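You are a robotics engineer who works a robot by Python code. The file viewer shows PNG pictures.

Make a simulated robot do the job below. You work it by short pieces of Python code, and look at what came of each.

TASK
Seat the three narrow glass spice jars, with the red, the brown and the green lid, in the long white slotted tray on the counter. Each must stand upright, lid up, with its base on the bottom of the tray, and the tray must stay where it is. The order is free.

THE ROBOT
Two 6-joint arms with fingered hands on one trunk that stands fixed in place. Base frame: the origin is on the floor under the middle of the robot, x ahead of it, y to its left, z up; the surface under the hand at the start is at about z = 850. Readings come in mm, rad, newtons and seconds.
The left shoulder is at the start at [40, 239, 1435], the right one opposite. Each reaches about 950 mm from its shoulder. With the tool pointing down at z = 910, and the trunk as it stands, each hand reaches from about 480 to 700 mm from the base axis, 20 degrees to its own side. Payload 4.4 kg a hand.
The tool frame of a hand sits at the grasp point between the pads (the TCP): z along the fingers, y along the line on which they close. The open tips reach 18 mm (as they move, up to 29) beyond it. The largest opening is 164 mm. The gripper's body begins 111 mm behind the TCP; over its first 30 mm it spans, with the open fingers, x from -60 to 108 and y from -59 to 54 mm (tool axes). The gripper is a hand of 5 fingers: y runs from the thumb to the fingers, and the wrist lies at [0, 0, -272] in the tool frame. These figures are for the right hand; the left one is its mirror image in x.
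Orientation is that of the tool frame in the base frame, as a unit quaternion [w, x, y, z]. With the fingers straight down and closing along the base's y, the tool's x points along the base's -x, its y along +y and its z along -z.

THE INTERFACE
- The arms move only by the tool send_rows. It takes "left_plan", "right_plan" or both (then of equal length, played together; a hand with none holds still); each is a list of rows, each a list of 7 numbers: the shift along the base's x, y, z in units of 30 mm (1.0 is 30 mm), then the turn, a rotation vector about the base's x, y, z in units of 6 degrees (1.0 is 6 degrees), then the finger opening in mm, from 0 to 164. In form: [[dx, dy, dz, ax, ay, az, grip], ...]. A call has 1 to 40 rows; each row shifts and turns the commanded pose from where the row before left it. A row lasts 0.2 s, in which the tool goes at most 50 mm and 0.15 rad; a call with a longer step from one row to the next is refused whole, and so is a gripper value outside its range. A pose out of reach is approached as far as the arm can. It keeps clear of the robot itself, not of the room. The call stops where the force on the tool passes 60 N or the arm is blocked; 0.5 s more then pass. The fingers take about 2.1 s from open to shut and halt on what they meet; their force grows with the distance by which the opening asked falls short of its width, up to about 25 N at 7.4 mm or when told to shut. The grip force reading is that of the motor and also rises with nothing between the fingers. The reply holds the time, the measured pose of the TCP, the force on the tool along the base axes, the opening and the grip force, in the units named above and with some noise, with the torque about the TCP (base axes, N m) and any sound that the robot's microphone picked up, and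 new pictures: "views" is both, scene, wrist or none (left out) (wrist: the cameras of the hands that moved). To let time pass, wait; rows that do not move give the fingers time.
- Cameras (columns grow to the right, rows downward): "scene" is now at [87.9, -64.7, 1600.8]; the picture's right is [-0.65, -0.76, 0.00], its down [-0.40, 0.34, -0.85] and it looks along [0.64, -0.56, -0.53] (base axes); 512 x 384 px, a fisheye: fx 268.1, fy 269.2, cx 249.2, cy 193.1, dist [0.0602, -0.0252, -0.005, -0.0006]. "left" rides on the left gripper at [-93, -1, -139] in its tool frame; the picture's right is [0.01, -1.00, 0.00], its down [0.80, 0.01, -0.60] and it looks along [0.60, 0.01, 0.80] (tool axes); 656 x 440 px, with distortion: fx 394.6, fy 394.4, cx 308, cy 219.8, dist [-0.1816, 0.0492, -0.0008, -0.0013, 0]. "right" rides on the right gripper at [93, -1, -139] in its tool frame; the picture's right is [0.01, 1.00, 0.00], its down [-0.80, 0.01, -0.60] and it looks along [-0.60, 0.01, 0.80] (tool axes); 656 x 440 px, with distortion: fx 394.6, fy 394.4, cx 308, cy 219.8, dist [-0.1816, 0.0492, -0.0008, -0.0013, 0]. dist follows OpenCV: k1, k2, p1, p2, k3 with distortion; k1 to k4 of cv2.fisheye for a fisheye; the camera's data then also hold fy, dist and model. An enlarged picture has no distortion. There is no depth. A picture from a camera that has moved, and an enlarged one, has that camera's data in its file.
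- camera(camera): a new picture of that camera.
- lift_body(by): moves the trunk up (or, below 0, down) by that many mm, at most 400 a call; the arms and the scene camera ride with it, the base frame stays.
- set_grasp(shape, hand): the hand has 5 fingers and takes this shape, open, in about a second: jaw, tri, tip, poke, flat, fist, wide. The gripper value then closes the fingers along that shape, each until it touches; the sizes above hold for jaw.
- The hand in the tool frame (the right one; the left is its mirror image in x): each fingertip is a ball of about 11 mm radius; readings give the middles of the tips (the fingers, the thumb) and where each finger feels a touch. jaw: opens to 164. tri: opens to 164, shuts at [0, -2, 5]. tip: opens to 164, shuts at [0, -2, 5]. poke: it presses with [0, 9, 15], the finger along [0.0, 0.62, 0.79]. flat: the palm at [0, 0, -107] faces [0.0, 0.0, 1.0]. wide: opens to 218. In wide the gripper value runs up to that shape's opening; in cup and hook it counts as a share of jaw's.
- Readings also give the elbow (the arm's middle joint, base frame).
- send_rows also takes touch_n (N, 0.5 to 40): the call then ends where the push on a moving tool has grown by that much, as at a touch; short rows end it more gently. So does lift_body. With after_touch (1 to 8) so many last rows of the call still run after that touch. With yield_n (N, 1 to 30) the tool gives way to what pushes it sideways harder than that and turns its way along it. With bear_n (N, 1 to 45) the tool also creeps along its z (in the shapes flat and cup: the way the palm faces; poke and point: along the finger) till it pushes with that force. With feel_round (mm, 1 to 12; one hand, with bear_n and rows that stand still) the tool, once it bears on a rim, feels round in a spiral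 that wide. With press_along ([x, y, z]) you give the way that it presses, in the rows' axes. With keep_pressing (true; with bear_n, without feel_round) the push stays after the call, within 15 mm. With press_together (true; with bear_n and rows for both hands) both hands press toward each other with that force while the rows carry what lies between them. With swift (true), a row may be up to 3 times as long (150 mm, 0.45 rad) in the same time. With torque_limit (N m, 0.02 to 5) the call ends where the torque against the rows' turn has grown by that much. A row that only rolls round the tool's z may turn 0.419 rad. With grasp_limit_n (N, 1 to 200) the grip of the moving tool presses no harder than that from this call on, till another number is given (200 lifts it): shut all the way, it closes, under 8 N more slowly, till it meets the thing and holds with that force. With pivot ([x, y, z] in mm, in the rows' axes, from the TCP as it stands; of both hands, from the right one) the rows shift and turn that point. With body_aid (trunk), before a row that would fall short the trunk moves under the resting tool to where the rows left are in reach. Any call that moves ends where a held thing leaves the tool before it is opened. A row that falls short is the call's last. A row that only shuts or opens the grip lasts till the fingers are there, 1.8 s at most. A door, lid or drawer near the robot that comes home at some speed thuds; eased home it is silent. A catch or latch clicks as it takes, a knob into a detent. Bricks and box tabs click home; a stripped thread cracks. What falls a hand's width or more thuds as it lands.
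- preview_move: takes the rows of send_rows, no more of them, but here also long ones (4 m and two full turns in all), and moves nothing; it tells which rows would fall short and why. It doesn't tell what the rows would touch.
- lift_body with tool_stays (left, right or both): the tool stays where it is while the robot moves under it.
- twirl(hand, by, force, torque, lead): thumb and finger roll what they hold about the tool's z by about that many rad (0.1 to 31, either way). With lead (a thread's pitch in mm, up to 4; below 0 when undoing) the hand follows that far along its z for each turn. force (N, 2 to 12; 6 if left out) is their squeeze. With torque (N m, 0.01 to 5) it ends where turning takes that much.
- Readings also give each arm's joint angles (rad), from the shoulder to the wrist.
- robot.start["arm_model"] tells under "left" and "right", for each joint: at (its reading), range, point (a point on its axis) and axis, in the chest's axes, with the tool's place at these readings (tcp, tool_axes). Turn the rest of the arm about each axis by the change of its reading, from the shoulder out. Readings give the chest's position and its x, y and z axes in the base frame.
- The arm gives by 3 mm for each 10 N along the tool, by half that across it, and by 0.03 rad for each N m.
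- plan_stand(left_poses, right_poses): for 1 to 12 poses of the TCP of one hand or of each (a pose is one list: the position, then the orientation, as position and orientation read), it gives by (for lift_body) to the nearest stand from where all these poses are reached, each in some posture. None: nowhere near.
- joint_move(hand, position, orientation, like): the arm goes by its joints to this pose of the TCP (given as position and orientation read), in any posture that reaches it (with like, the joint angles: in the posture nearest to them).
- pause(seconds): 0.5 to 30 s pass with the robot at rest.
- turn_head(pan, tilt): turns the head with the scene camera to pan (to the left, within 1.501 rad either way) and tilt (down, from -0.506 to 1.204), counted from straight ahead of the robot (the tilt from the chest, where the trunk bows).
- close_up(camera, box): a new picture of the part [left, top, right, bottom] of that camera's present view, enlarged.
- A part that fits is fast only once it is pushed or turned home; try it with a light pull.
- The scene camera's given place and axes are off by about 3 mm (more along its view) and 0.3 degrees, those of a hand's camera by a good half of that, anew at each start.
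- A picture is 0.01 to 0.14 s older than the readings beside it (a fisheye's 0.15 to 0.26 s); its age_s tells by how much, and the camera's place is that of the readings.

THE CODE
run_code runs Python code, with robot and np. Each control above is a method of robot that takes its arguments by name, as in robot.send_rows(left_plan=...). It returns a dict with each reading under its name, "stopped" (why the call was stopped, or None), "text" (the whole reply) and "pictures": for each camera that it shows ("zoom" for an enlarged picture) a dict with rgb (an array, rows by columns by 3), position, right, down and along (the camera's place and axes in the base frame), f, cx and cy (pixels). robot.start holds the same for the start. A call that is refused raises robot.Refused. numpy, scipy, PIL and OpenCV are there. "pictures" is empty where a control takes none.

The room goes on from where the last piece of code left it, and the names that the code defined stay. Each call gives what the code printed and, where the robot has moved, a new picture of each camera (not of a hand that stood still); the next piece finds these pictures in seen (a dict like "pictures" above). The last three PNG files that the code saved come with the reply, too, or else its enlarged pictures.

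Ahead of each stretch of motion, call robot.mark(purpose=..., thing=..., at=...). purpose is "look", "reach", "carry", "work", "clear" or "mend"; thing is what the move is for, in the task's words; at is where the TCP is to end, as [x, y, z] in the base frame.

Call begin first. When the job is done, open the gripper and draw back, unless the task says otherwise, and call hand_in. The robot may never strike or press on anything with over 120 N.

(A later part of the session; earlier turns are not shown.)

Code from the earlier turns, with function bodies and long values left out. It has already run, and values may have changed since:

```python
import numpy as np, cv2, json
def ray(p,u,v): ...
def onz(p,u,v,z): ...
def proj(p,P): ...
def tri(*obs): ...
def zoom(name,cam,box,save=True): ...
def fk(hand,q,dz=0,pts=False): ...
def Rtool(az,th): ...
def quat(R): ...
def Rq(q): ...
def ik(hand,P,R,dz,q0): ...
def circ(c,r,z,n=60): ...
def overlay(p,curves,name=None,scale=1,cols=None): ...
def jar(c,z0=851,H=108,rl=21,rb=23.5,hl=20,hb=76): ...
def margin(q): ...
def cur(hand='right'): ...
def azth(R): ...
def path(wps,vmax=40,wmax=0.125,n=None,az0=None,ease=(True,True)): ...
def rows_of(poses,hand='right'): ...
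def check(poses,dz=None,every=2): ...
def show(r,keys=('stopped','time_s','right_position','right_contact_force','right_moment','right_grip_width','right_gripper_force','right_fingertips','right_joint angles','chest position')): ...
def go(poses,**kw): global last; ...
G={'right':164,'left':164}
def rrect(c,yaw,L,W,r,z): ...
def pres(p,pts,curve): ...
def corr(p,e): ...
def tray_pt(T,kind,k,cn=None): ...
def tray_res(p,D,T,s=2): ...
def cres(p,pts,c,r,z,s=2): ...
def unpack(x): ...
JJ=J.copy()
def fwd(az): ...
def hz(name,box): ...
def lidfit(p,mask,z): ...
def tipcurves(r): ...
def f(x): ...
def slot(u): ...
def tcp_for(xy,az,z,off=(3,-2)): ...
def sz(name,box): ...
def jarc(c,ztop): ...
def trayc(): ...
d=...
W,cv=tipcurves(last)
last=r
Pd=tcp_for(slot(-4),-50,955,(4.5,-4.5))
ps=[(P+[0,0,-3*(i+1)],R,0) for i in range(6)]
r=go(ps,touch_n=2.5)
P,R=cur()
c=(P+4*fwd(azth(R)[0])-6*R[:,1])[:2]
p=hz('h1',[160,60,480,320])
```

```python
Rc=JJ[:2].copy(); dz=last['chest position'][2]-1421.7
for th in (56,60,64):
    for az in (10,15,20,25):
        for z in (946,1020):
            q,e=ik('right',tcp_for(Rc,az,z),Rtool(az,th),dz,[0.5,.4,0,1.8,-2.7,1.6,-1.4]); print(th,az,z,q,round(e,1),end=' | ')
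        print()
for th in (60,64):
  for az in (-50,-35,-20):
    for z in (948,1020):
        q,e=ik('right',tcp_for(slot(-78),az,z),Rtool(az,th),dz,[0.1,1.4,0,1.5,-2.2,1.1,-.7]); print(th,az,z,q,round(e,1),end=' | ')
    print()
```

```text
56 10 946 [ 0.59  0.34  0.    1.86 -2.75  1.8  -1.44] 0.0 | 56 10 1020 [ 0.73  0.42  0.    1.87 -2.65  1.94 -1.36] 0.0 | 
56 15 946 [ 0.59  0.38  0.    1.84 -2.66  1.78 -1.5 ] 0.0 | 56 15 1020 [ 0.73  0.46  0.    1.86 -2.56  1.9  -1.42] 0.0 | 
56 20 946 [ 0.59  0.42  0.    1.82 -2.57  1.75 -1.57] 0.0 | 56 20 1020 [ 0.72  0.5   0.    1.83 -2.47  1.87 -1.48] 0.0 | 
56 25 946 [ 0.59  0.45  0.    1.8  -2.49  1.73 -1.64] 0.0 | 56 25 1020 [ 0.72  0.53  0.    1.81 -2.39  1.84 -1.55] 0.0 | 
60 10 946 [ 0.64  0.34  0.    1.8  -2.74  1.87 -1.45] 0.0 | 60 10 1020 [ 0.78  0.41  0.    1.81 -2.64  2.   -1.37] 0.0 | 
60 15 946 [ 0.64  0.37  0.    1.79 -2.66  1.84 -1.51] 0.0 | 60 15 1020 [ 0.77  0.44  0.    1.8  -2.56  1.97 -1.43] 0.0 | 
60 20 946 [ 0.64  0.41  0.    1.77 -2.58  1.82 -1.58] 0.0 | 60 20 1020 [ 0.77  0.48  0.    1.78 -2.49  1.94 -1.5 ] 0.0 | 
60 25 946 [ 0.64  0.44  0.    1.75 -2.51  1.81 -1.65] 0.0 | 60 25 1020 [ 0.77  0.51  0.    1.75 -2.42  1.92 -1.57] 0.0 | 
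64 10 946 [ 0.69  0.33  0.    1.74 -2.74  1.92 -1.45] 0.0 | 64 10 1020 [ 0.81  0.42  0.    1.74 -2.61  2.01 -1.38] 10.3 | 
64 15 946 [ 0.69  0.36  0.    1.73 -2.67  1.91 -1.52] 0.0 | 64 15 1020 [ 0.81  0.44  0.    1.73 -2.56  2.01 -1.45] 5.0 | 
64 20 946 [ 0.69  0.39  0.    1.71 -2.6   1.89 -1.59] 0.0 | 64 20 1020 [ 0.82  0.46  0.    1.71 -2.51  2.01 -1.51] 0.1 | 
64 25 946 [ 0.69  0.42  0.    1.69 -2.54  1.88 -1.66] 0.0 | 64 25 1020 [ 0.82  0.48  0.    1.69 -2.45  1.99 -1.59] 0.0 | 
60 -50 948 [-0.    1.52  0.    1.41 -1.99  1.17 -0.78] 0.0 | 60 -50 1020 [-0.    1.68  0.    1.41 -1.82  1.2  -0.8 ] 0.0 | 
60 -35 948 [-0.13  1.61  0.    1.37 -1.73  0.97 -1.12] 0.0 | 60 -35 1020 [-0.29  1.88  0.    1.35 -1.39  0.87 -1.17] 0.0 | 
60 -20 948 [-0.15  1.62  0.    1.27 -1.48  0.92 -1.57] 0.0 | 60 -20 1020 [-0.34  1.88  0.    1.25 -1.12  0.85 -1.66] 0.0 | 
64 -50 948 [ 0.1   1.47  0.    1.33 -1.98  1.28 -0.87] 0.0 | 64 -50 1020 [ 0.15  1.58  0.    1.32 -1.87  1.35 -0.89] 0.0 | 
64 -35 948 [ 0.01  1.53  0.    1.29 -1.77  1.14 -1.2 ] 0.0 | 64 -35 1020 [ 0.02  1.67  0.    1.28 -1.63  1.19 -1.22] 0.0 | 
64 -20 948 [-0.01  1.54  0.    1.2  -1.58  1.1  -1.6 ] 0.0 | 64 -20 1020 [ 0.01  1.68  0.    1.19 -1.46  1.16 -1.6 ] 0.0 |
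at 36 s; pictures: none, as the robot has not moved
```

```python
P,R=cur()
Pc=P+[0,0,70]-14*fwd(-50)
robot.mark(purpose='clear',thing='spice jar with the green lid',at=[float(v) for v in Pc])
G['right']=62
ps=[(P,R,62)]+path([(*Pc,-49.6,50,72)],vmax=28,ease=(True,False))
r=go(ps)
Pg=tcp_for(Rc,15,946,(3,-2))
Pp=Pg+[0,0,66]-12*fwd(15)
ps=path([(540,-700,1030,-38,52,78),(*Pp,15,58,84)],vmax=42)
check(ps)
t=robot.preview_move(right_plan=rows_of(ps))['text']; print(t)
if r['stopped'] is None and t.startswith('every'):
    robot.mark(purpose='reach',thing='spice jar with the red lid',at=[float(v) for v in Pg])
    r=go(ps)
    p=hz('r1',[240,120,400,240]);overlay(p,jarc(Rc,952.3),'a.png',2)
    p=sz('t',[275,155,365,245]); overlay(p,trayc(),'b.png',2)
```

```text
stopped None
time_s 38.6
right_position [522.7, -778.4, 1015.1]
right_contact_force [-0.1, -0.3, -0.3]
right_moment [0.0, 0.02, 0.0]
right_grip_width 70.9
right_gripper_force 0.0
right_fingertips [[43.7, 46.2, 6.2], [13.9, 46.3, 7.5], [-14.9, 46.1, 7.6], [-42.3, 47.4, 7.2], [0.3, -49.7, 3.0]]
right_joint angles [0.154, 1.508, 0.0, 1.468, -2.162, 1.204, -0.691]
chest position [14.7, -3.3, 1213.2]
az,th [-49.63  50.36] y_z -0.0008
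right joints allow a turn about the tool's z of [3.665, -2.269]
0 [ 525. -767. 1018.] [-48.  51.] [ 0.2   1.45  0.    1.47 -2.2   1.26 -0.74] 0.0 73
2 [ 539. -705. 1030.] [-39.  52.] [ 0.19  1.49  0.    1.6  -2.1   1.26 -0.78] 0.0 78
4 [ 555. -629. 1030.] [-29.  53.] [ 0.23  1.44  0.    1.73 -2.08  1.32 -0.84] 0.0 80
6 [ 571. -552. 1029.] [-19.  54.] [ 0.33  1.31  0.    1.82 -2.11  1.44 -0.93] 0.0 81
8 [ 587. -475. 1028.] [-9. 56.] [ 0.45  1.12  0.    1.88 -2.17  1.59 -1.03] 0.0 83
10 [ 602. -398. 1025.] [-0. 57.] [ 0.55  0.91  0.    1.91 -2.27  1.74 -1.15] 0.0 83
12 [ 617. -322. 1019.] [ 8. 57.] [ 0.64  0.68  0.    1.91 -2.4   1.87 -1.28] 0.0 84
14 [ 628. -258. 1013.] [14. 58.] [ 0.7   0.49  0.    1.88 -2.52  1.93 -1.39] 0.0 84
15 [ 630. -247. 1012.] [15. 58.] [ 0.71  0.46  0.    1.87 -2.55  1.94 -1.41] 0.0 84
every row is in reach
right fingertips at the last pose, as now bent (base frame): [[681.0, -284.0, 1028.0], [657.0, -291.0, 1013.0], [635.0, -297.0, 998.0], [611.0, -303.0, 982.0], [619.0, -200.0, 1009.0]]
stopped None
time_s 43.0
right_position [631.8, -249.1, 1011.3]
right_contact_force [0.5, 0.2, -0.6]
right_moment [0.0, 0.0, 0.01]
right_grip_width 82.5
right_gripper_force 0.0
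right_fingertips [[43.1, 52.4, 7.0], [13.5, 52.5, 6.6], [-14.2, 53.5, 7.2], [-42.9, 52.4, 7.1], [0.2, -55.3, 2.5]]
right_joint angles [0.712, 0.499, 0.0, 1.913, -2.513, 1.927, -1.384]
chest position [17.8, -1.6, 1215.1]
az,th [14.77 57.65] y_z -0.0026
right joints allow a turn about the tool's z of [4.363, -1.571]
at 43 s; pictures: scene, right, a.png, b.png
```

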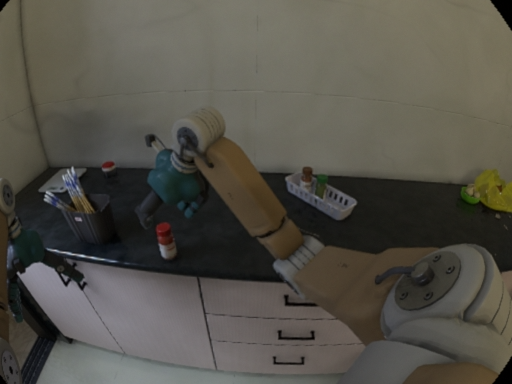

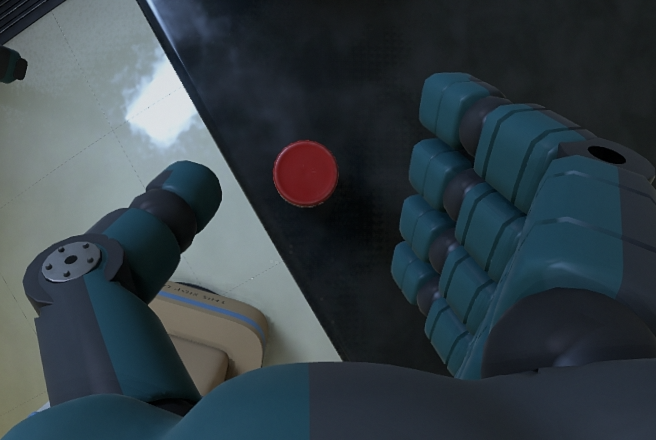

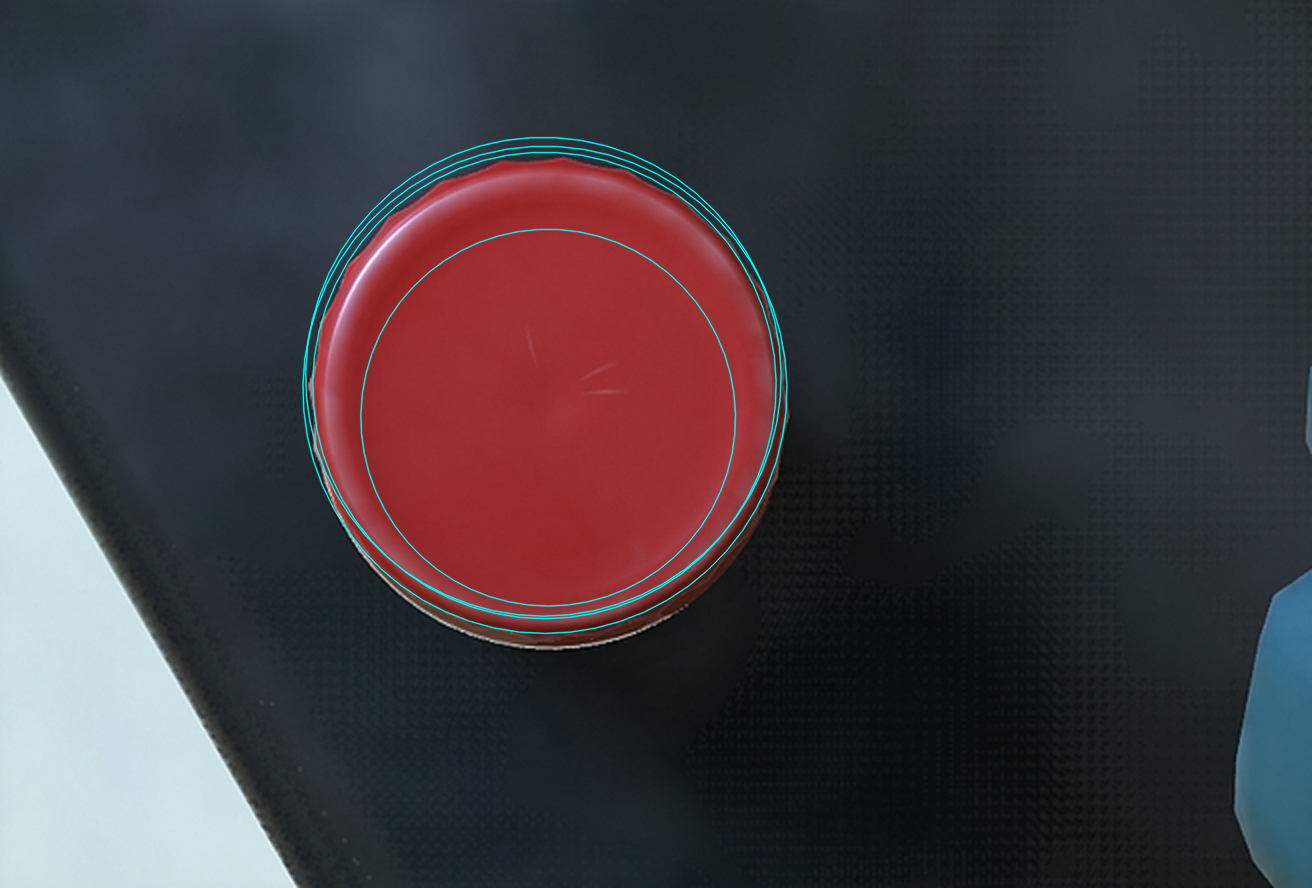

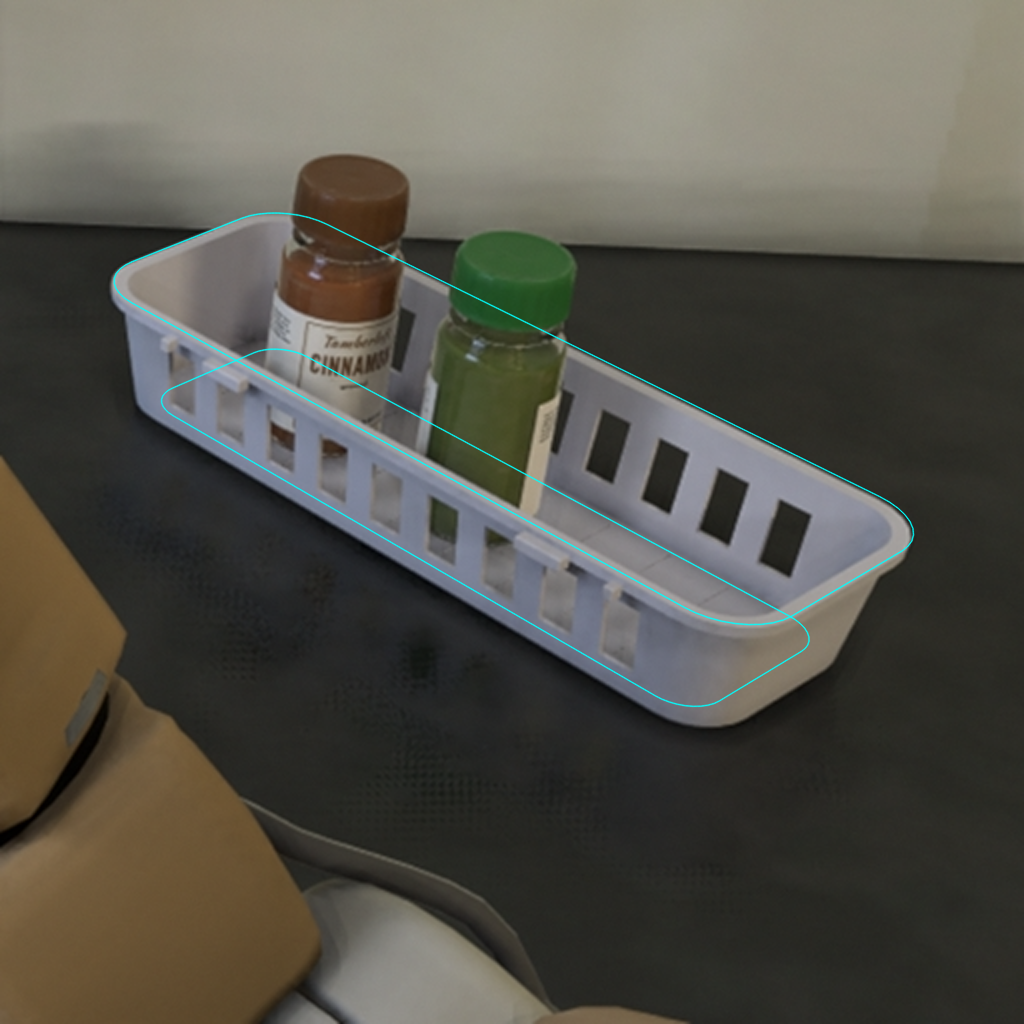

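```python
Rc=Rc-1.4*fwd(15)
Pg=tcp_for(Rc,15,946,(3,-3))
ps=path([(*Pg,15,58,60)],vmax=20)
r=go(ps); print(Pg)
P,R=cur(); d=np.r_[Rc,0]-P; print('fwd',d@fwd(15),'side',d[:2]@R[:2,1])
p=hz('g1',[160,60,480,320]);W,cv=tipcurves(last);print(np.array(W))
overlay(p,cv+[circ(Rc,18.95,951.3)],'a.png',2)
```

```text
Traceback (most recent call last):
  File "code39", line 2, in <module>
    Rc=Rc-1.4*fwd(15)
       ~~^~~~~~~~~~~~
ValueError: operands could not be broadcast together with shapes (2,) (3,)
at 43 s; pictures: none, as the robot has not moved
```

```python
Rc=Rc-1.4*fwd(15)[:2]
Pg=tcp_for(Rc,15,946,(3,-3))
ps=path([(*Pg,15,58,60)],vmax=20)
r=go(ps); print(Pg)
P,R=cur(); d=np.r_[Rc,0]-P; print('fwd',d@fwd(15),'side',d[:2]@R[:2,1])
p=hz('g1',[160,60,480,320]);W,cv=tipcurves(last);print(np.array(W))
overlay(p,cv+[circ(Rc,18.95,951.3)],'a.png',2)
```

```text
stopped None
time_s 44.6
right_position [640.4, -245.5, 945.9]
right_contact_force [-0.1, -0.2, 0.3]
right_moment [-0.01, 0.0, -0.03]
right_grip_width 63.2
right_gripper_force 0.2
right_fingertips [[43.0, 43.4, 5.6], [14.1, 43.2, 5.1], [-14.2, 42.6, 5.8], [-42.3, 42.8, 5.7], [0.1, -45.7, 3.3]]
right_joint angles [0.609, 0.408, 0.0, 1.866, -2.634, 1.817, -1.482]
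chest position [17.7, -1.5, 1215.2]
az,th [14.81 58.04] y_z 0.001
right joints allow a turn about the tool's z of [4.363, -1.396]
[ 640.93 -245.16  946.  ]
fwd 3.598405349538751 side -3.2059884171846753
[[ 689.62 -277.36  963.95]
 [ 665.62 -283.51  949.08]
 [ 642.61 -288.99  933.5 ]
 [ 619.57 -295.31  918.71]
 [ 630.49 -200.85  943.11]]
at 45 s; pictures: scene, right, a.png
```

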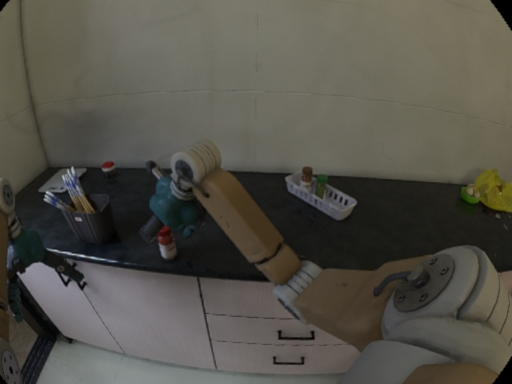

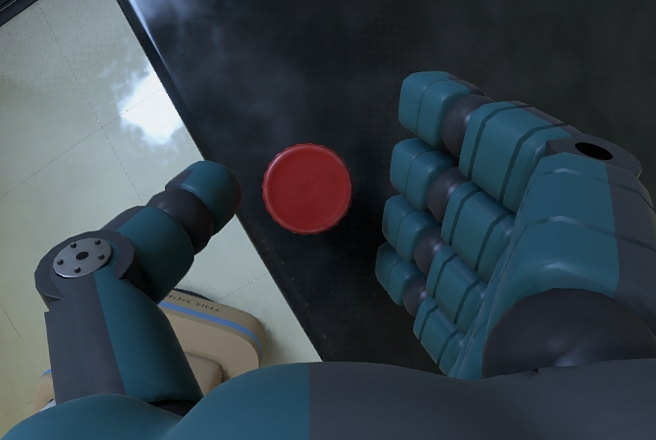

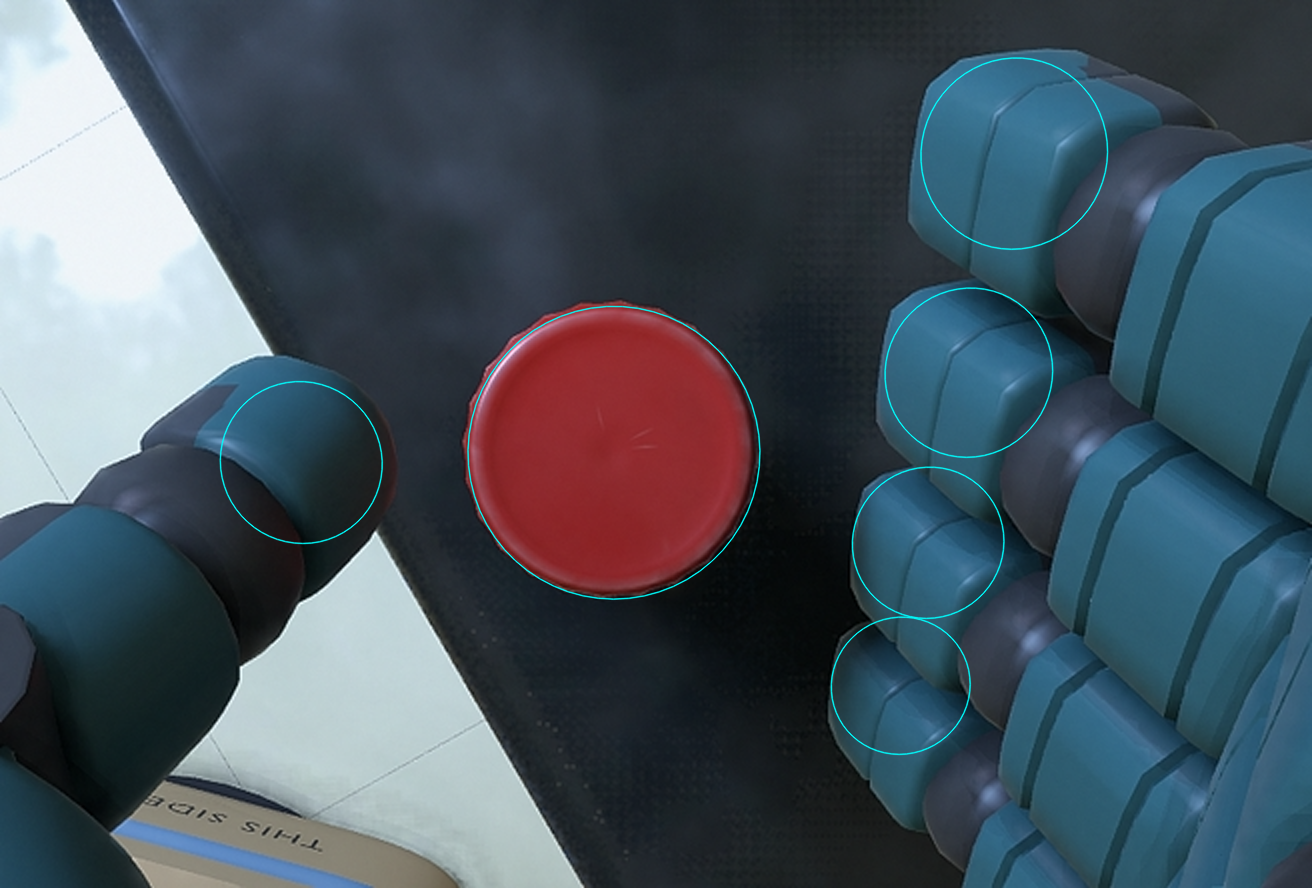

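```python
P,R=cur()
r=go([(P,R,0)]*8,grasp_limit_n=16)
p=hz('g2',[160,60,480,320]);overlay(p,jarc(Rc,952.3),'a.png',2)
p=sz('r2',[140,210,195,265]); overlay(p,jarc(Rc,952.3),'b.png',2)
P,R=cur()
Ph=tcp_for(slot(-76),-50,1012,(3.5,-3))
ps=path([(P[0]-3,P[1]-12,988,14,58,0),(P[0]-25,P[1]-90,1018,6,58,0),(Ph[0]+14,Ph[1]+50,1020,-44,58,0),(*Ph,-50,58,0)],vmax=36)
check(ps)
print(robot.preview_move(right_plan=rows_of(ps+[(Ph-[0,0,68],Rtool(-50,58),0)]))['text'])
```

```text
stopped None
time_s 47.7
right_position [640.3, -245.5, 945.6]
right_contact_force [0.0, -0.4, 0.6]
right_moment [-0.02, -0.01, -0.02]
right_grip_width 30.4
right_gripper_force 16.5
right_fingertips [[42.8, 21.2, 6.5], [13.1, 21.2, 7.1], [-13.1, 21.2, 7.6], [-42.5, 20.5, 6.6], [-0.8, -34.8, 3.1]]
right_joint angles [0.609, 0.407, 0.0, 1.866, -2.635, 1.817, -1.482]
chest position [17.7, -1.6, 1215.1]
az,th [14.81 58.04] y_z 0.001
left_mean force [-0.01, -0.17, 0.02]
right_mean force [0.05, -0.12, 0.46]
right_touch [None, [10.7, 12.6, 5.3], [-10.2, 13.7, 4.6], None, [2.4, -23.6, 4.3]]
right joints allow a turn about the tool's z of [4.363, -1.396]
0 [ 640. -247.  956.] [15. 58.] [ 0.62  0.39  0.    1.83 -2.64  1.83 -1.49] 0.0 0
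2 [ 633. -274. 1001.] [12. 58.] [ 0.67  0.51  0.    1.86 -2.53  1.89 -1.39] 0.0 0
4 [ 615. -337. 1018.] [ 6. 58.] [ 0.63  0.71  0.    1.9  -2.39  1.86 -1.26] 0.0 0
6 [ 594. -402. 1019.] [-2. 58.] [ 0.54  0.91  0.    1.92 -2.27  1.76 -1.13] 0.0 0
8 [ 571. -466. 1019.] [-10.  58.] [ 0.43  1.12  0.    1.92 -2.16  1.64 -1.  ] 0.0 0
10 [ 548. -530. 1020.] [-18.  58.] [ 0.3   1.33  0.    1.89 -2.06  1.48 -0.89] 0.0 0
12 [ 524. -594. 1020.] [-26.  58.] [ 0.15  1.53  0.    1.83 -1.96  1.31 -0.79] 0.0 0
14 [ 502. -659. 1020.] [-34.  58.] [-0.02  1.72  0.    1.73 -1.84  1.13 -0.72] 0.0 0
16 [ 480. -723. 1020.] [-42.  58.] [-0.15  1.82  0.    1.6  -1.75  1.02 -0.7 ] 0.0 0
18 [ 465. -777. 1014.] [-49.  58.] [-0.09  1.72  0.    1.47 -1.82  1.1  -0.73] 0.0 0
19 [ 462. -787. 1012.] [-50.  58.] [-0.07  1.7   0.    1.44 -1.84  1.12 -0.74] 0.0 0
right hand would fall short: row 16, 17, 18 (row 16: the arm can't take that pose from this posture; short by 32.0 mm and 0.07 rad; another posture of the arm reaches the last pose; with body_aid the robot looks for a place from which the rows are in reach)
right fingertips at the last pose, as now bent (base frame): [[471.0, -830.0, 961.0], [455.0, -812.0, 946.0], [440.0, -794.0, 931.0], [424.0, -775.0, 916.0], [489.0, -765.0, 942.0]]
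at 48 s; pictures: scene, right, a.png, b.png
```

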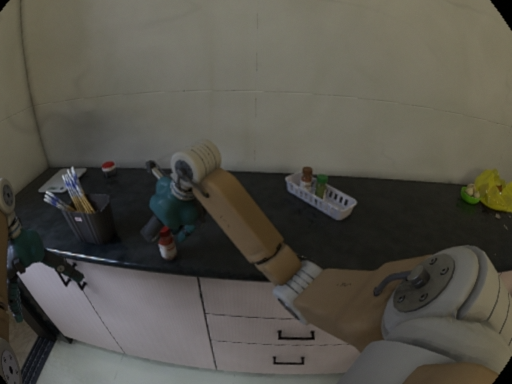

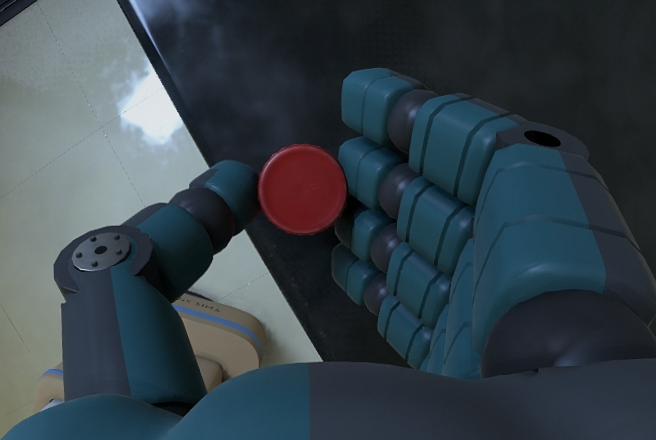

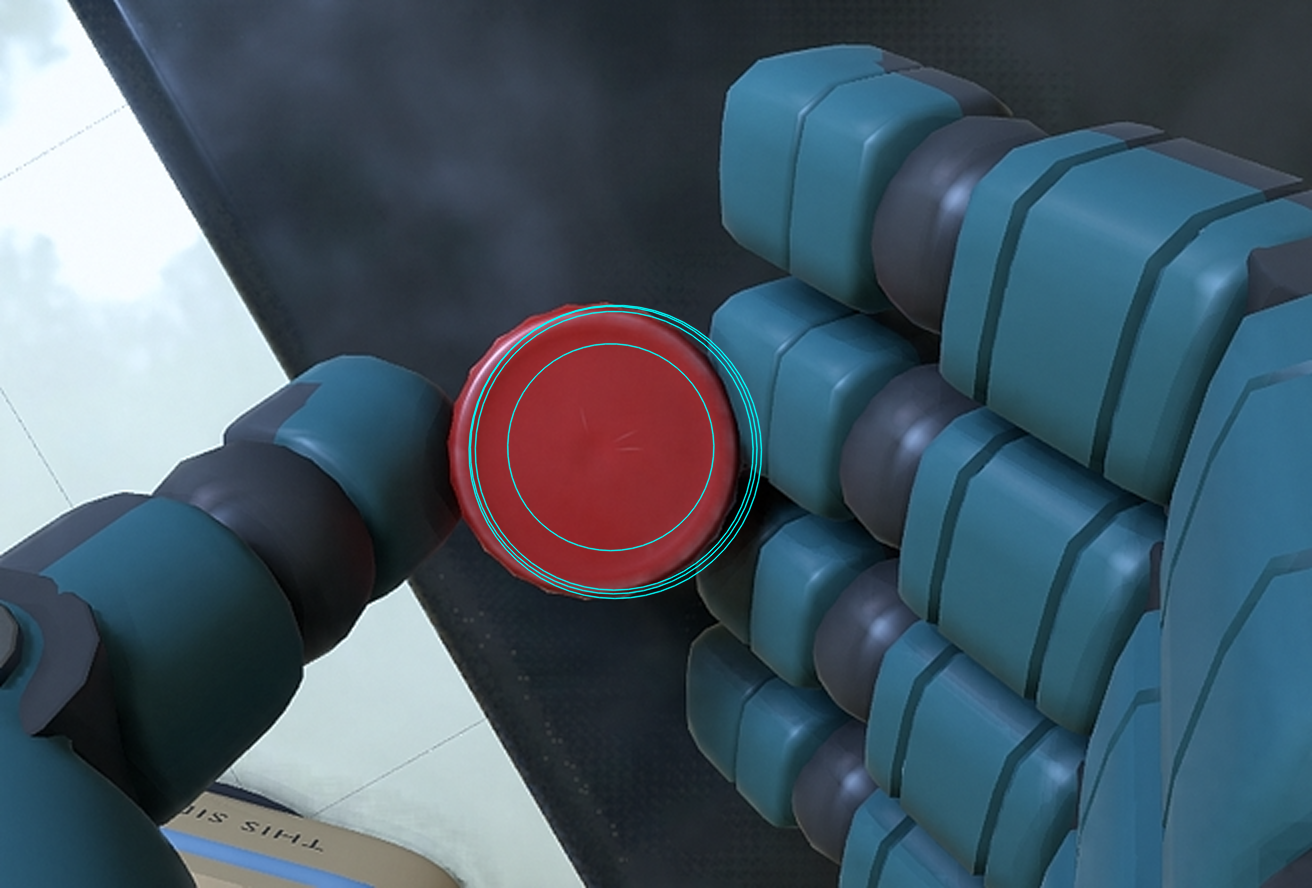

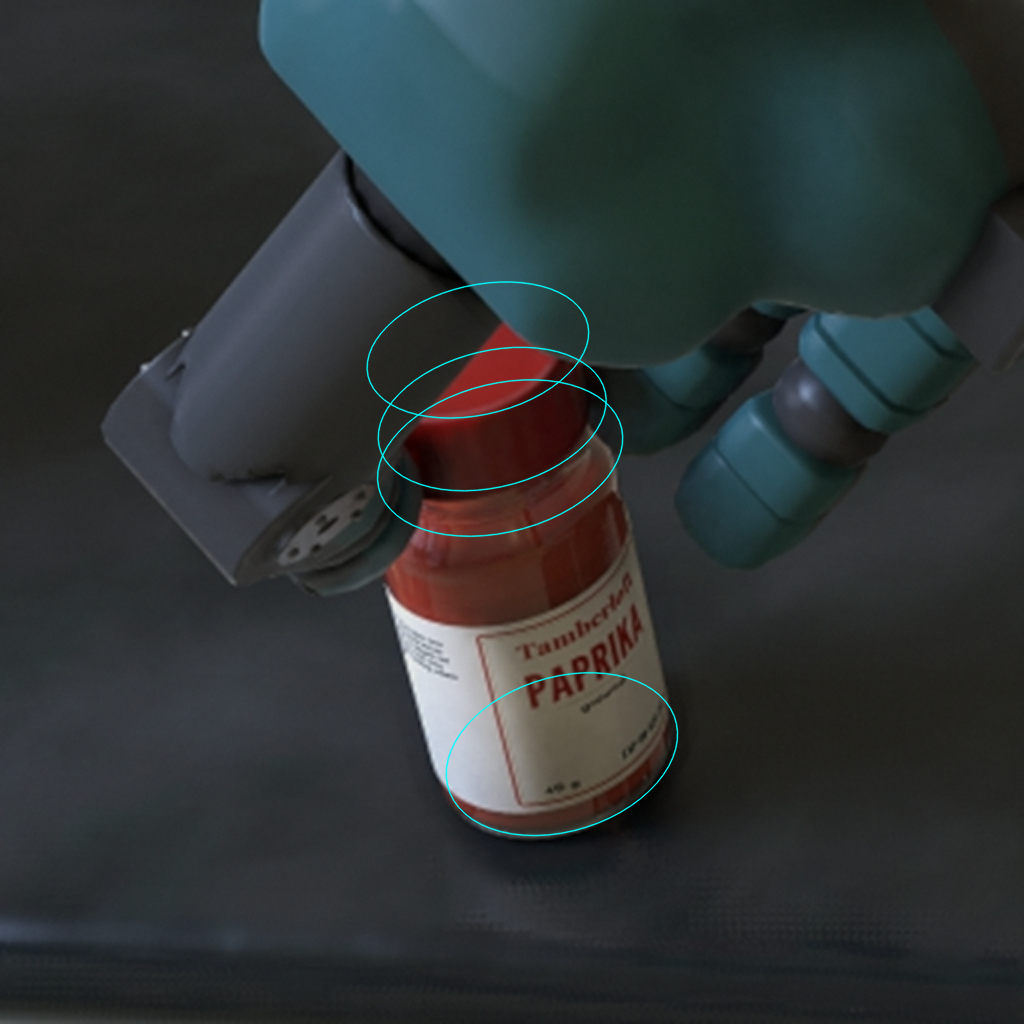

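```python
Ph=tcp_for(slot(-78),-50,1010,(3.5,-5))
ps=path([(P[0]-2,P[1]-12,985,13,58,0),(P[0]-15,P[1]-90,1010,2,58,0),(535,-650,1014,-46,58,0),(*Ph,-50,58,0)],vmax=36)
check(ps)
print(robot.preview_move(right_plan=rows_of(ps+[(Ph-[0,0,34],Rtool(-50,58),0),(Ph-[0,0,68],Rtool(-50,58),0)]))['text'])
print(min(np.linalg.norm(p_[:2]-slot(-4)) for p_,_,_ in ps))
```

```text
0 [ 640. -247.  956.] [15. 58.] [ 0.62  0.39  0.    1.83 -2.65  1.83 -1.49] 0.0 0
2 [ 635. -278.  998.] [10. 58.] [ 0.67  0.5   0.    1.86 -2.56  1.89 -1.37] 0.0 0
4 [ 624. -344. 1010.] [ 1. 58.] [ 0.64  0.67  0.    1.88 -2.48  1.87 -1.22] 0.0 0
6 [ 609. -411. 1012.] [-11.  58.] [ 0.58  0.82  0.    1.88 -2.44  1.83 -1.06] 0.0 0
8 [ 592. -477. 1013.] [-23.  58.] [ 0.53  0.95  0.    1.85 -2.42  1.8  -0.89] 0.0 0
10 [ 573. -543. 1014.] [-34.  58.] [ 0.48  1.07  0.    1.8  -2.39  1.76 -0.75] 0.0 0
12 [ 551. -607. 1014.] [-43.  58.] [ 0.41  1.2   0.    1.73 -2.33  1.69 -0.67] 0.0 0
14 [ 526. -671. 1014.] [-47.  58.] [ 0.3   1.36  0.    1.64 -2.21  1.54 -0.65] 0.0 0
16 [ 494. -731. 1012.] [-49.  58.] [ 0.13  1.53  0.    1.55 -2.04  1.34 -0.67] 0.0 0
18 [ 464. -779. 1010.] [-50.  58.] [-0.06  1.69  0.    1.47 -1.85  1.13 -0.72] 0.0 0
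19 [ 459. -788. 1010.] [-50.  58.] [-0.11  1.73  0.    1.45 -1.81  1.08 -0.73] 0.0 0
every row is in reach
right fingertips at the last pose, as now bent (base frame): [[468.0, -832.0, 959.0], [452.0, -813.0, 944.0], [437.0, -795.0, 929.0], [421.0, -776.0, 914.0], [486.0, -766.0, 940.0]]
69.70207333553041
at 48 s; pictures: scene
```

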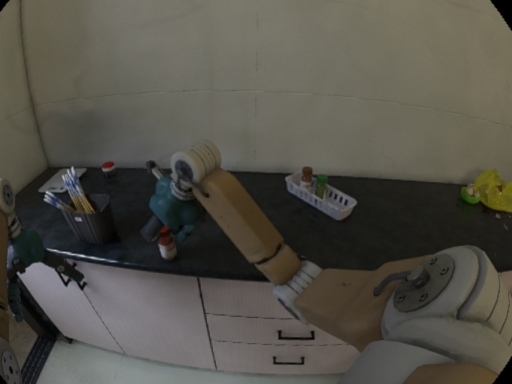

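```python
Ph=tcp_for(slot(-76),-53,1012,(3.5,-5))
ps=path([(P[0]-2,P[1]-12,985,13,58,0),(P[0]-15,P[1]-90,1012,2,58,0),(530,-650,1016,-48,58,0),(*Ph,-53,58,0)],vmax=34)
t=robot.preview_move(right_plan=rows_of(ps))['text'];print(t)
if t.startswith('every'):
    robot.mark(purpose='carry',thing='spice jar with the red lid',at=[float(Ph[0]),float(Ph[1]),948])
    r=go(ps)
    P,R=cur(); c=(P+3.5*fwd(azth(R)[0])-5*R[:,1])[:2]; print(c,slot(-76))
    p=hz('h1',[160,60,480,320]);overlay(p,jarc(c,P[2]+6.7)+trayc(),'a.png',2)
    p=sz('h1s',[300,160,365,225]); overlay(p,jarc(c,P[2]+6.7),'b.png',2)
```

```text
every row is in reach
right fingertips at the last pose, as now bent (base frame): [[467.0, -832.0, 1029.0], [452.0, -812.0, 1014.0], [438.0, -794.0, 999.0], [423.0, -774.0, 984.0], [488.0, -767.0, 1010.0]]
stopped None
time_s 52.5
right_position [463.3, -787.9, 1012.5]
right_contact_force [0.5, -0.5, -1.7]
right_moment [0.04, 0.0, -0.02]
right_grip_width 29.9
right_gripper_force 16.1
right_fingertips [[42.8, 20.0, 7.0], [13.1, 21.2, 7.1], [-14.3, 20.7, 7.9], [-43.6, 19.9, 7.3], [-0.8, -34.8, 3.1]]
right_joint angles [-0.164, 1.812, 0.0, 1.464, -1.754, 1.033, -0.649]
chest position [14.8, -5.1, 1213.4]
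az,th [-52.69  58.22] y_z 0.0059
right_touch [None, [9.7, 13.6, 3.6], [-10.2, 12.1, 5.4], None, [1.7, -23.8, 4.2]]
right joints allow a turn about the tool's z of [3.665, -2.269]
[ 469.4  -787.65] [ 466.82 -787.35]
at 53 s; pictures: scene, right, a.png, b.png
```

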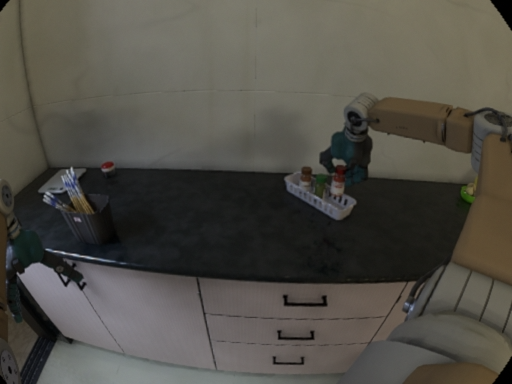

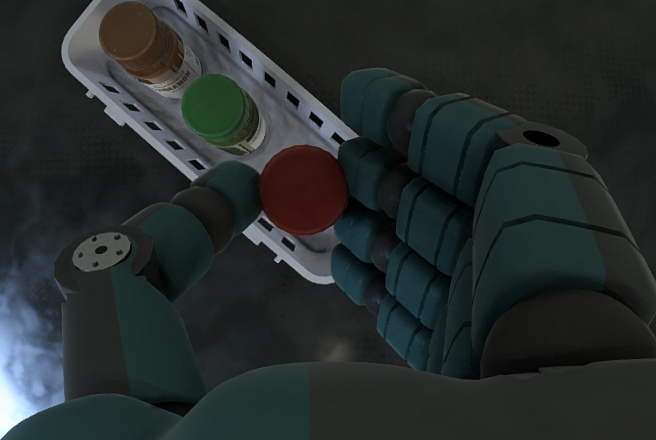

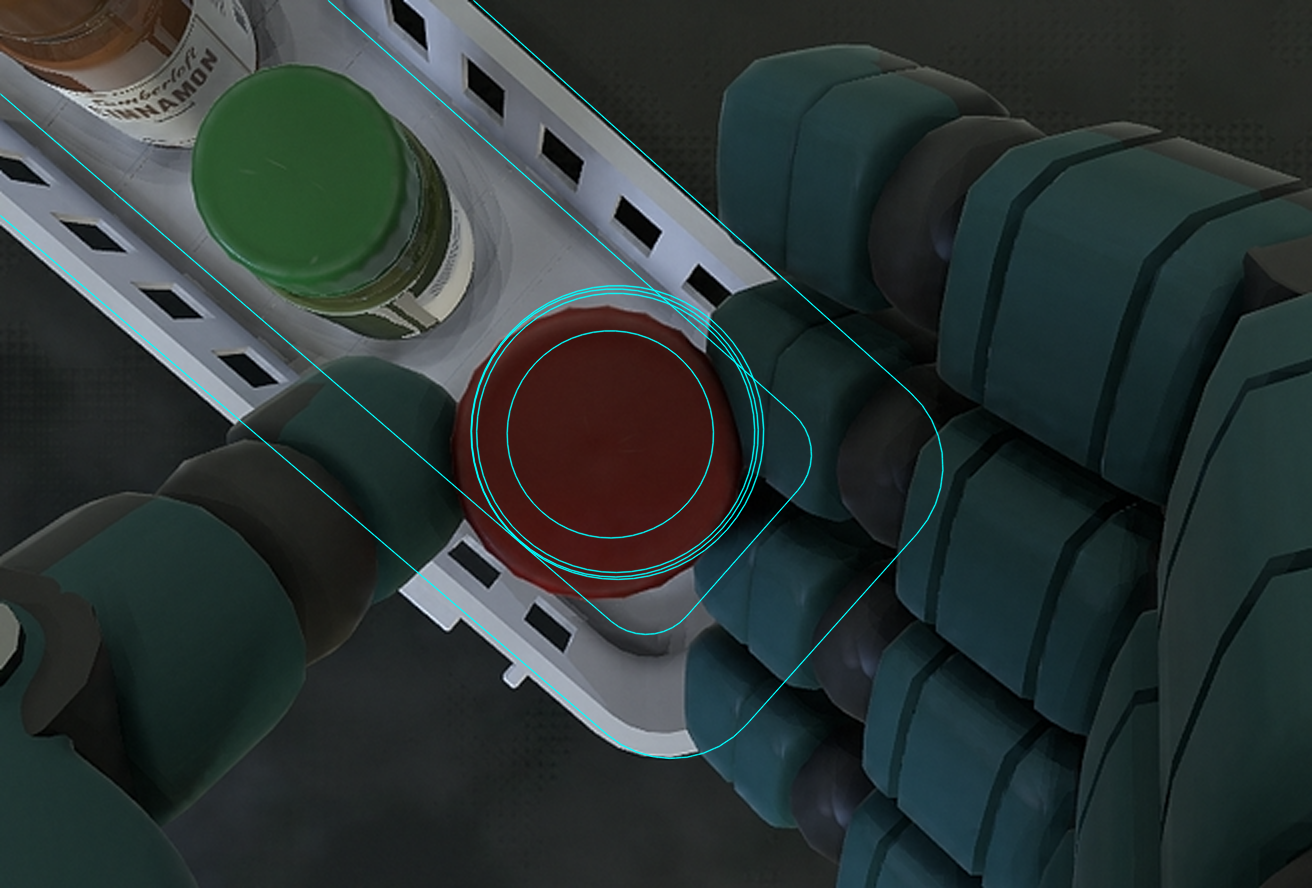

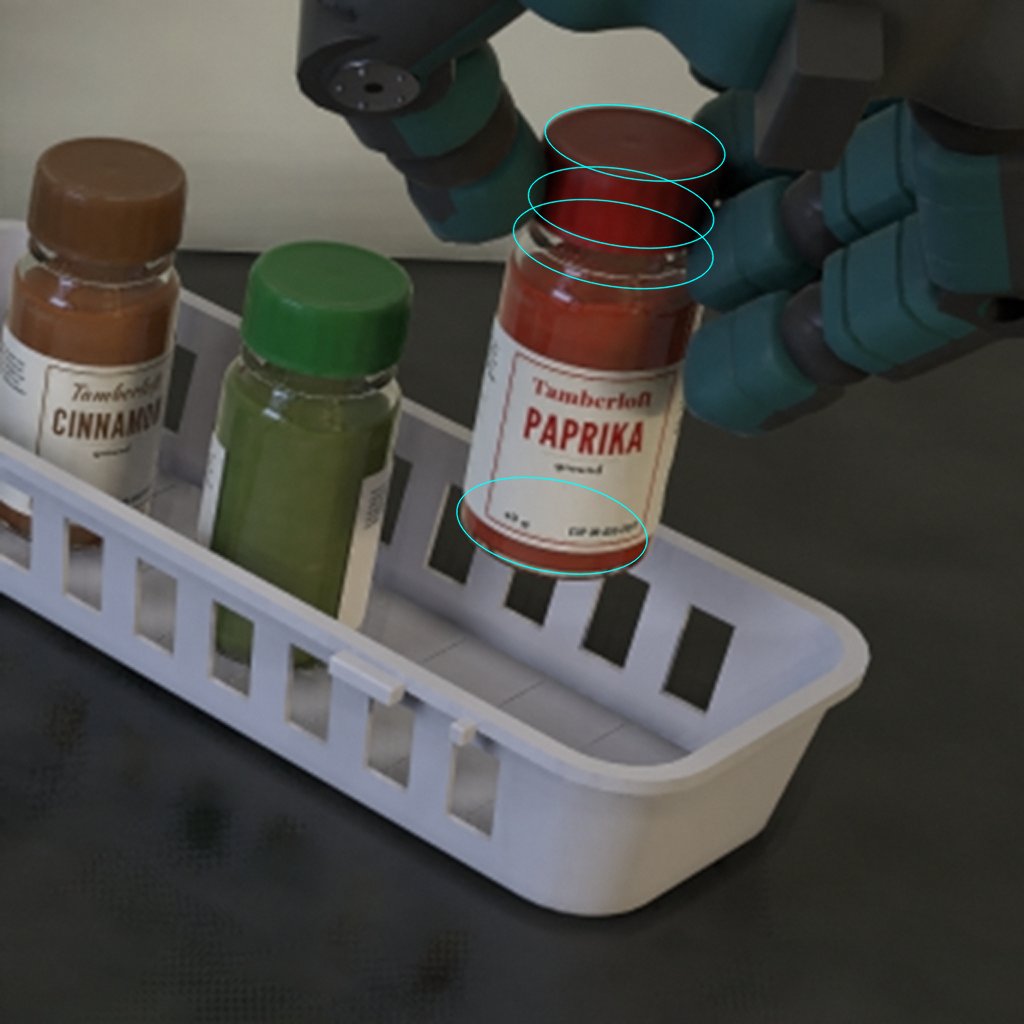

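```python
Pd=tcp_for(slot(-76),-53,958,(2.5,-5))
ps=path([(*Pd,-53,58,0)],vmax=16)
r=go(ps)
P,R=cur()
if r['stopped'] is None and abs(r['right_contact_force'][2]+1.7)<2.5:
    r=go([(P+[0,0,-3*(i+1)],R,0) for i in range(6)],touch_n=2.5)
P,R=cur(); c=(P+2.5*fwd(azth(R)[0])-5*R[:,1])[:2]
p=sz('h1s',[300,165,365,230]); overlay(p,jarc(c,P[2]+6.7),'b.png',2)
```

```text
stopped None
time_s 54.9
right_position [457.1, -786.4, 956.7]
right_contact_force [-0.4, -0.1, -2.1]
right_moment [-0.01, -0.03, 0.02]
right_grip_width 29.9
right_gripper_force 16.0
right_fingertips [[42.8, 20.0, 7.0], [13.1, 21.2, 7.1], [-14.3, 20.7, 7.9], [-43.6, 19.9, 7.3], [-0.8, -34.8, 3.1]]
right_joint angles [-0.127, 1.648, 0.0, 1.484, -1.932, 1.056, -0.616]
chest position [14.7, -5.2, 1213.4]
az,th [-53.09  58.02] y_z -0.0026
right_touch [None, [10.2, 12.2, 3.9], [-10.1, 12.0, 5.1], None, [2.2, -23.7, 4.2]]
right joints allow a turn about the tool's z of [3.665, -2.269]
stopped stopped in row 5 (right hand): the force on the tool changed by as much as was asked; the commanded pose now lies on the row's line, as far along as the tool got
time_s 56.4
right_position [457.0, -786.4, 947.8]
right_contact_force [0.8, 0.0, 1.3]
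right_moment [0.04, 0.02, 0.02]
right_grip_width 30.0
right_gripper_force 16.0
right_fingertips [[42.8, 20.0, 7.0], [13.1, 21.2, 7.1], [-14.3, 20.7, 7.9], [-43.6, 19.9, 7.3], [-0.8, -34.8, 3.1]]
right_joint angles [-0.115, 1.616, 0.0, 1.482, -1.963, 1.065, -0.618]
chest position [14.5, -4.9, 1213.4]
az,th [-53.24  58.01] y_z -0.0033
right_touch [None, [10.1, 14.3, 4.0], [-9.3, 12.9, 5.2], None, [1.5, -24.4, 3.0]]
right joints allow a turn about the tool's z of [3.665, -2.269]
stopped in row 5 (right hand) the force on the tool changed by as much as was asked; the commanded pose now lies on the row's line, as far along as the tool got
at 56 s; pictures: scene, right, b.png
```

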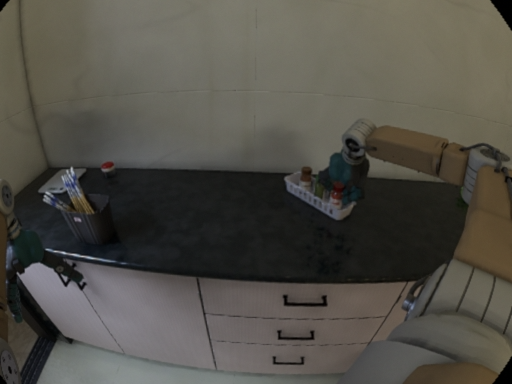

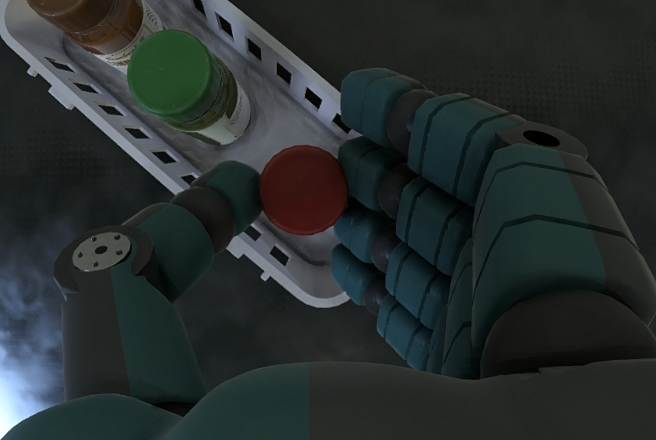

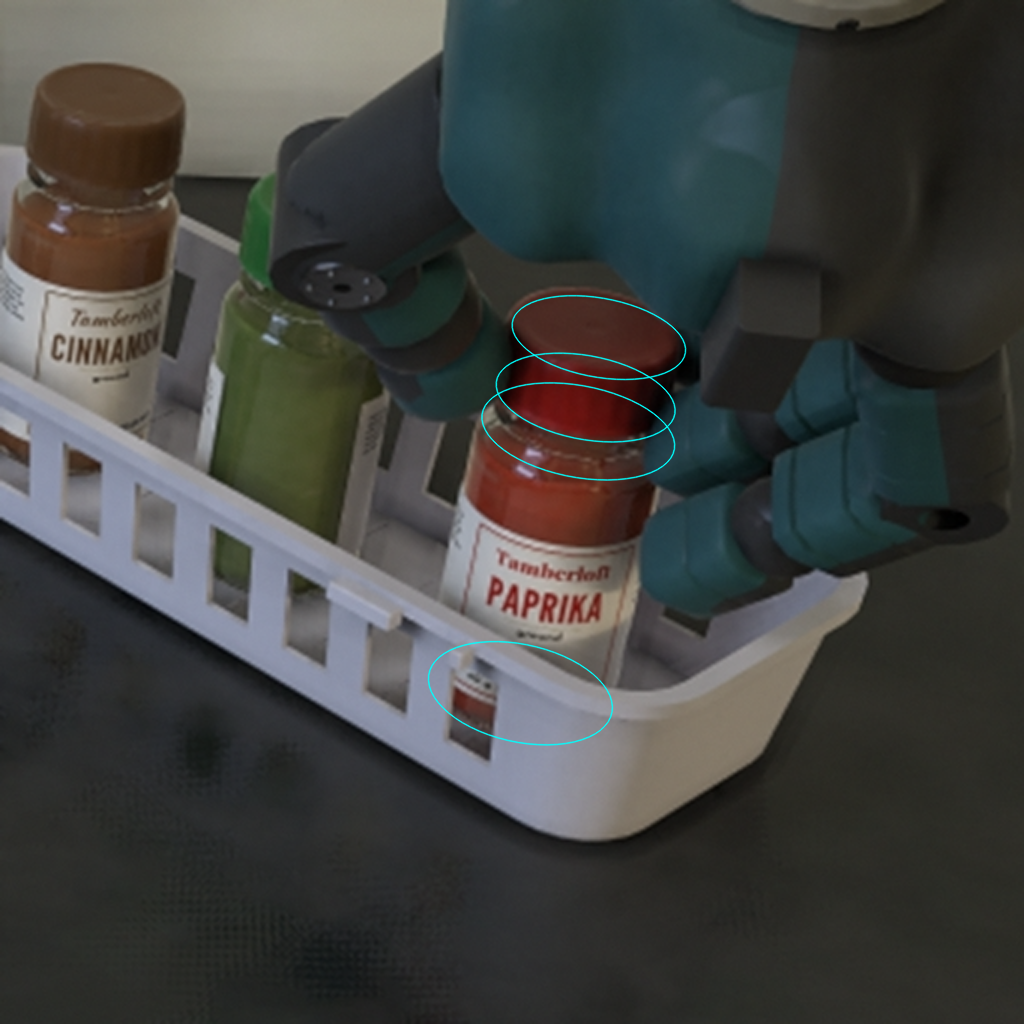

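```python
P,R=cur()
G['right']=62
ps=[(P,R,62)]+path([(P[0]+1,P[1]+3,1005,-54,61,66),(485,-730,1075,-57,66,110)],vmax=28)
check(ps)
t=robot.preview_move(right_plan=rows_of(ps))['text'];print(t)
if t.startswith('every'):
    robot.mark(purpose='clear',thing='spice jar with the red lid',at=[485,-730,1075])
    r=go(ps)
    p=sz('t',[275,152,367,244]); overlay(p,trayc()[:1],'b.png',2)
    p=hz('hf',[100,0,480,250]); overlay(p,trayc(),'a.png',2)
```

```text
0 [ 457. -786.  948.] [-53.  58.] [-0.05  1.54  0.    1.46 -2.03  1.15 -0.66] 0.0 62
2 [ 457. -786.  972.] [-53.  59.] [-0.02  1.58  0.    1.44 -1.96  1.19 -0.69] 0.0 63
4 [ 460. -778. 1023.] [-54.  62.] [ 0.11  1.61  0.    1.4  -1.9   1.34 -0.74] 0.0 71
6 [ 476. -748. 1061.] [-56.  65.] [ 0.35  1.52  0.    1.39 -2.    1.6  -0.74] 0.0 95
8 [ 485. -730. 1075.] [-57.  66.] [ 0.45  1.46  0.    1.39 -2.07  1.71 -0.73] 0.0 110
every row is in reach
right fingertips at the last pose, as now bent (base frame): [[492.0, -777.0, 1086.0], [477.0, -756.0, 1074.0], [464.0, -734.0, 1062.0], [449.0, -712.0, 1051.0], [516.0, -713.0, 1072.0]]
stopped None
time_s 60.3
right_position [485.6, -731.4, 1072.7]
right_contact_force [-0.1, 0.3, 0.5]
right_moment [0.04, 0.05, -0.03]
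right_grip_width 109.6
right_gripper_force 0.1
right_fingertips [[42.9, 65.1, 7.9], [14.3, 64.6, 7.1], [-14.5, 64.9, 7.0], [-43.0, 65.2, 6.2], [-0.2, -68.9, 2.8]]
right_joint angles [0.393, 1.536, 0.0, 1.417, -1.986, 1.644, -0.693]
chest position [15.1, -4.8, 1213.4]
az,th [-56.83  65.77] y_z 0.0026
right joints allow a turn about the tool's z of [3.665, -2.269]
at 60 s; pictures: scene, right, b.png, a.png
```

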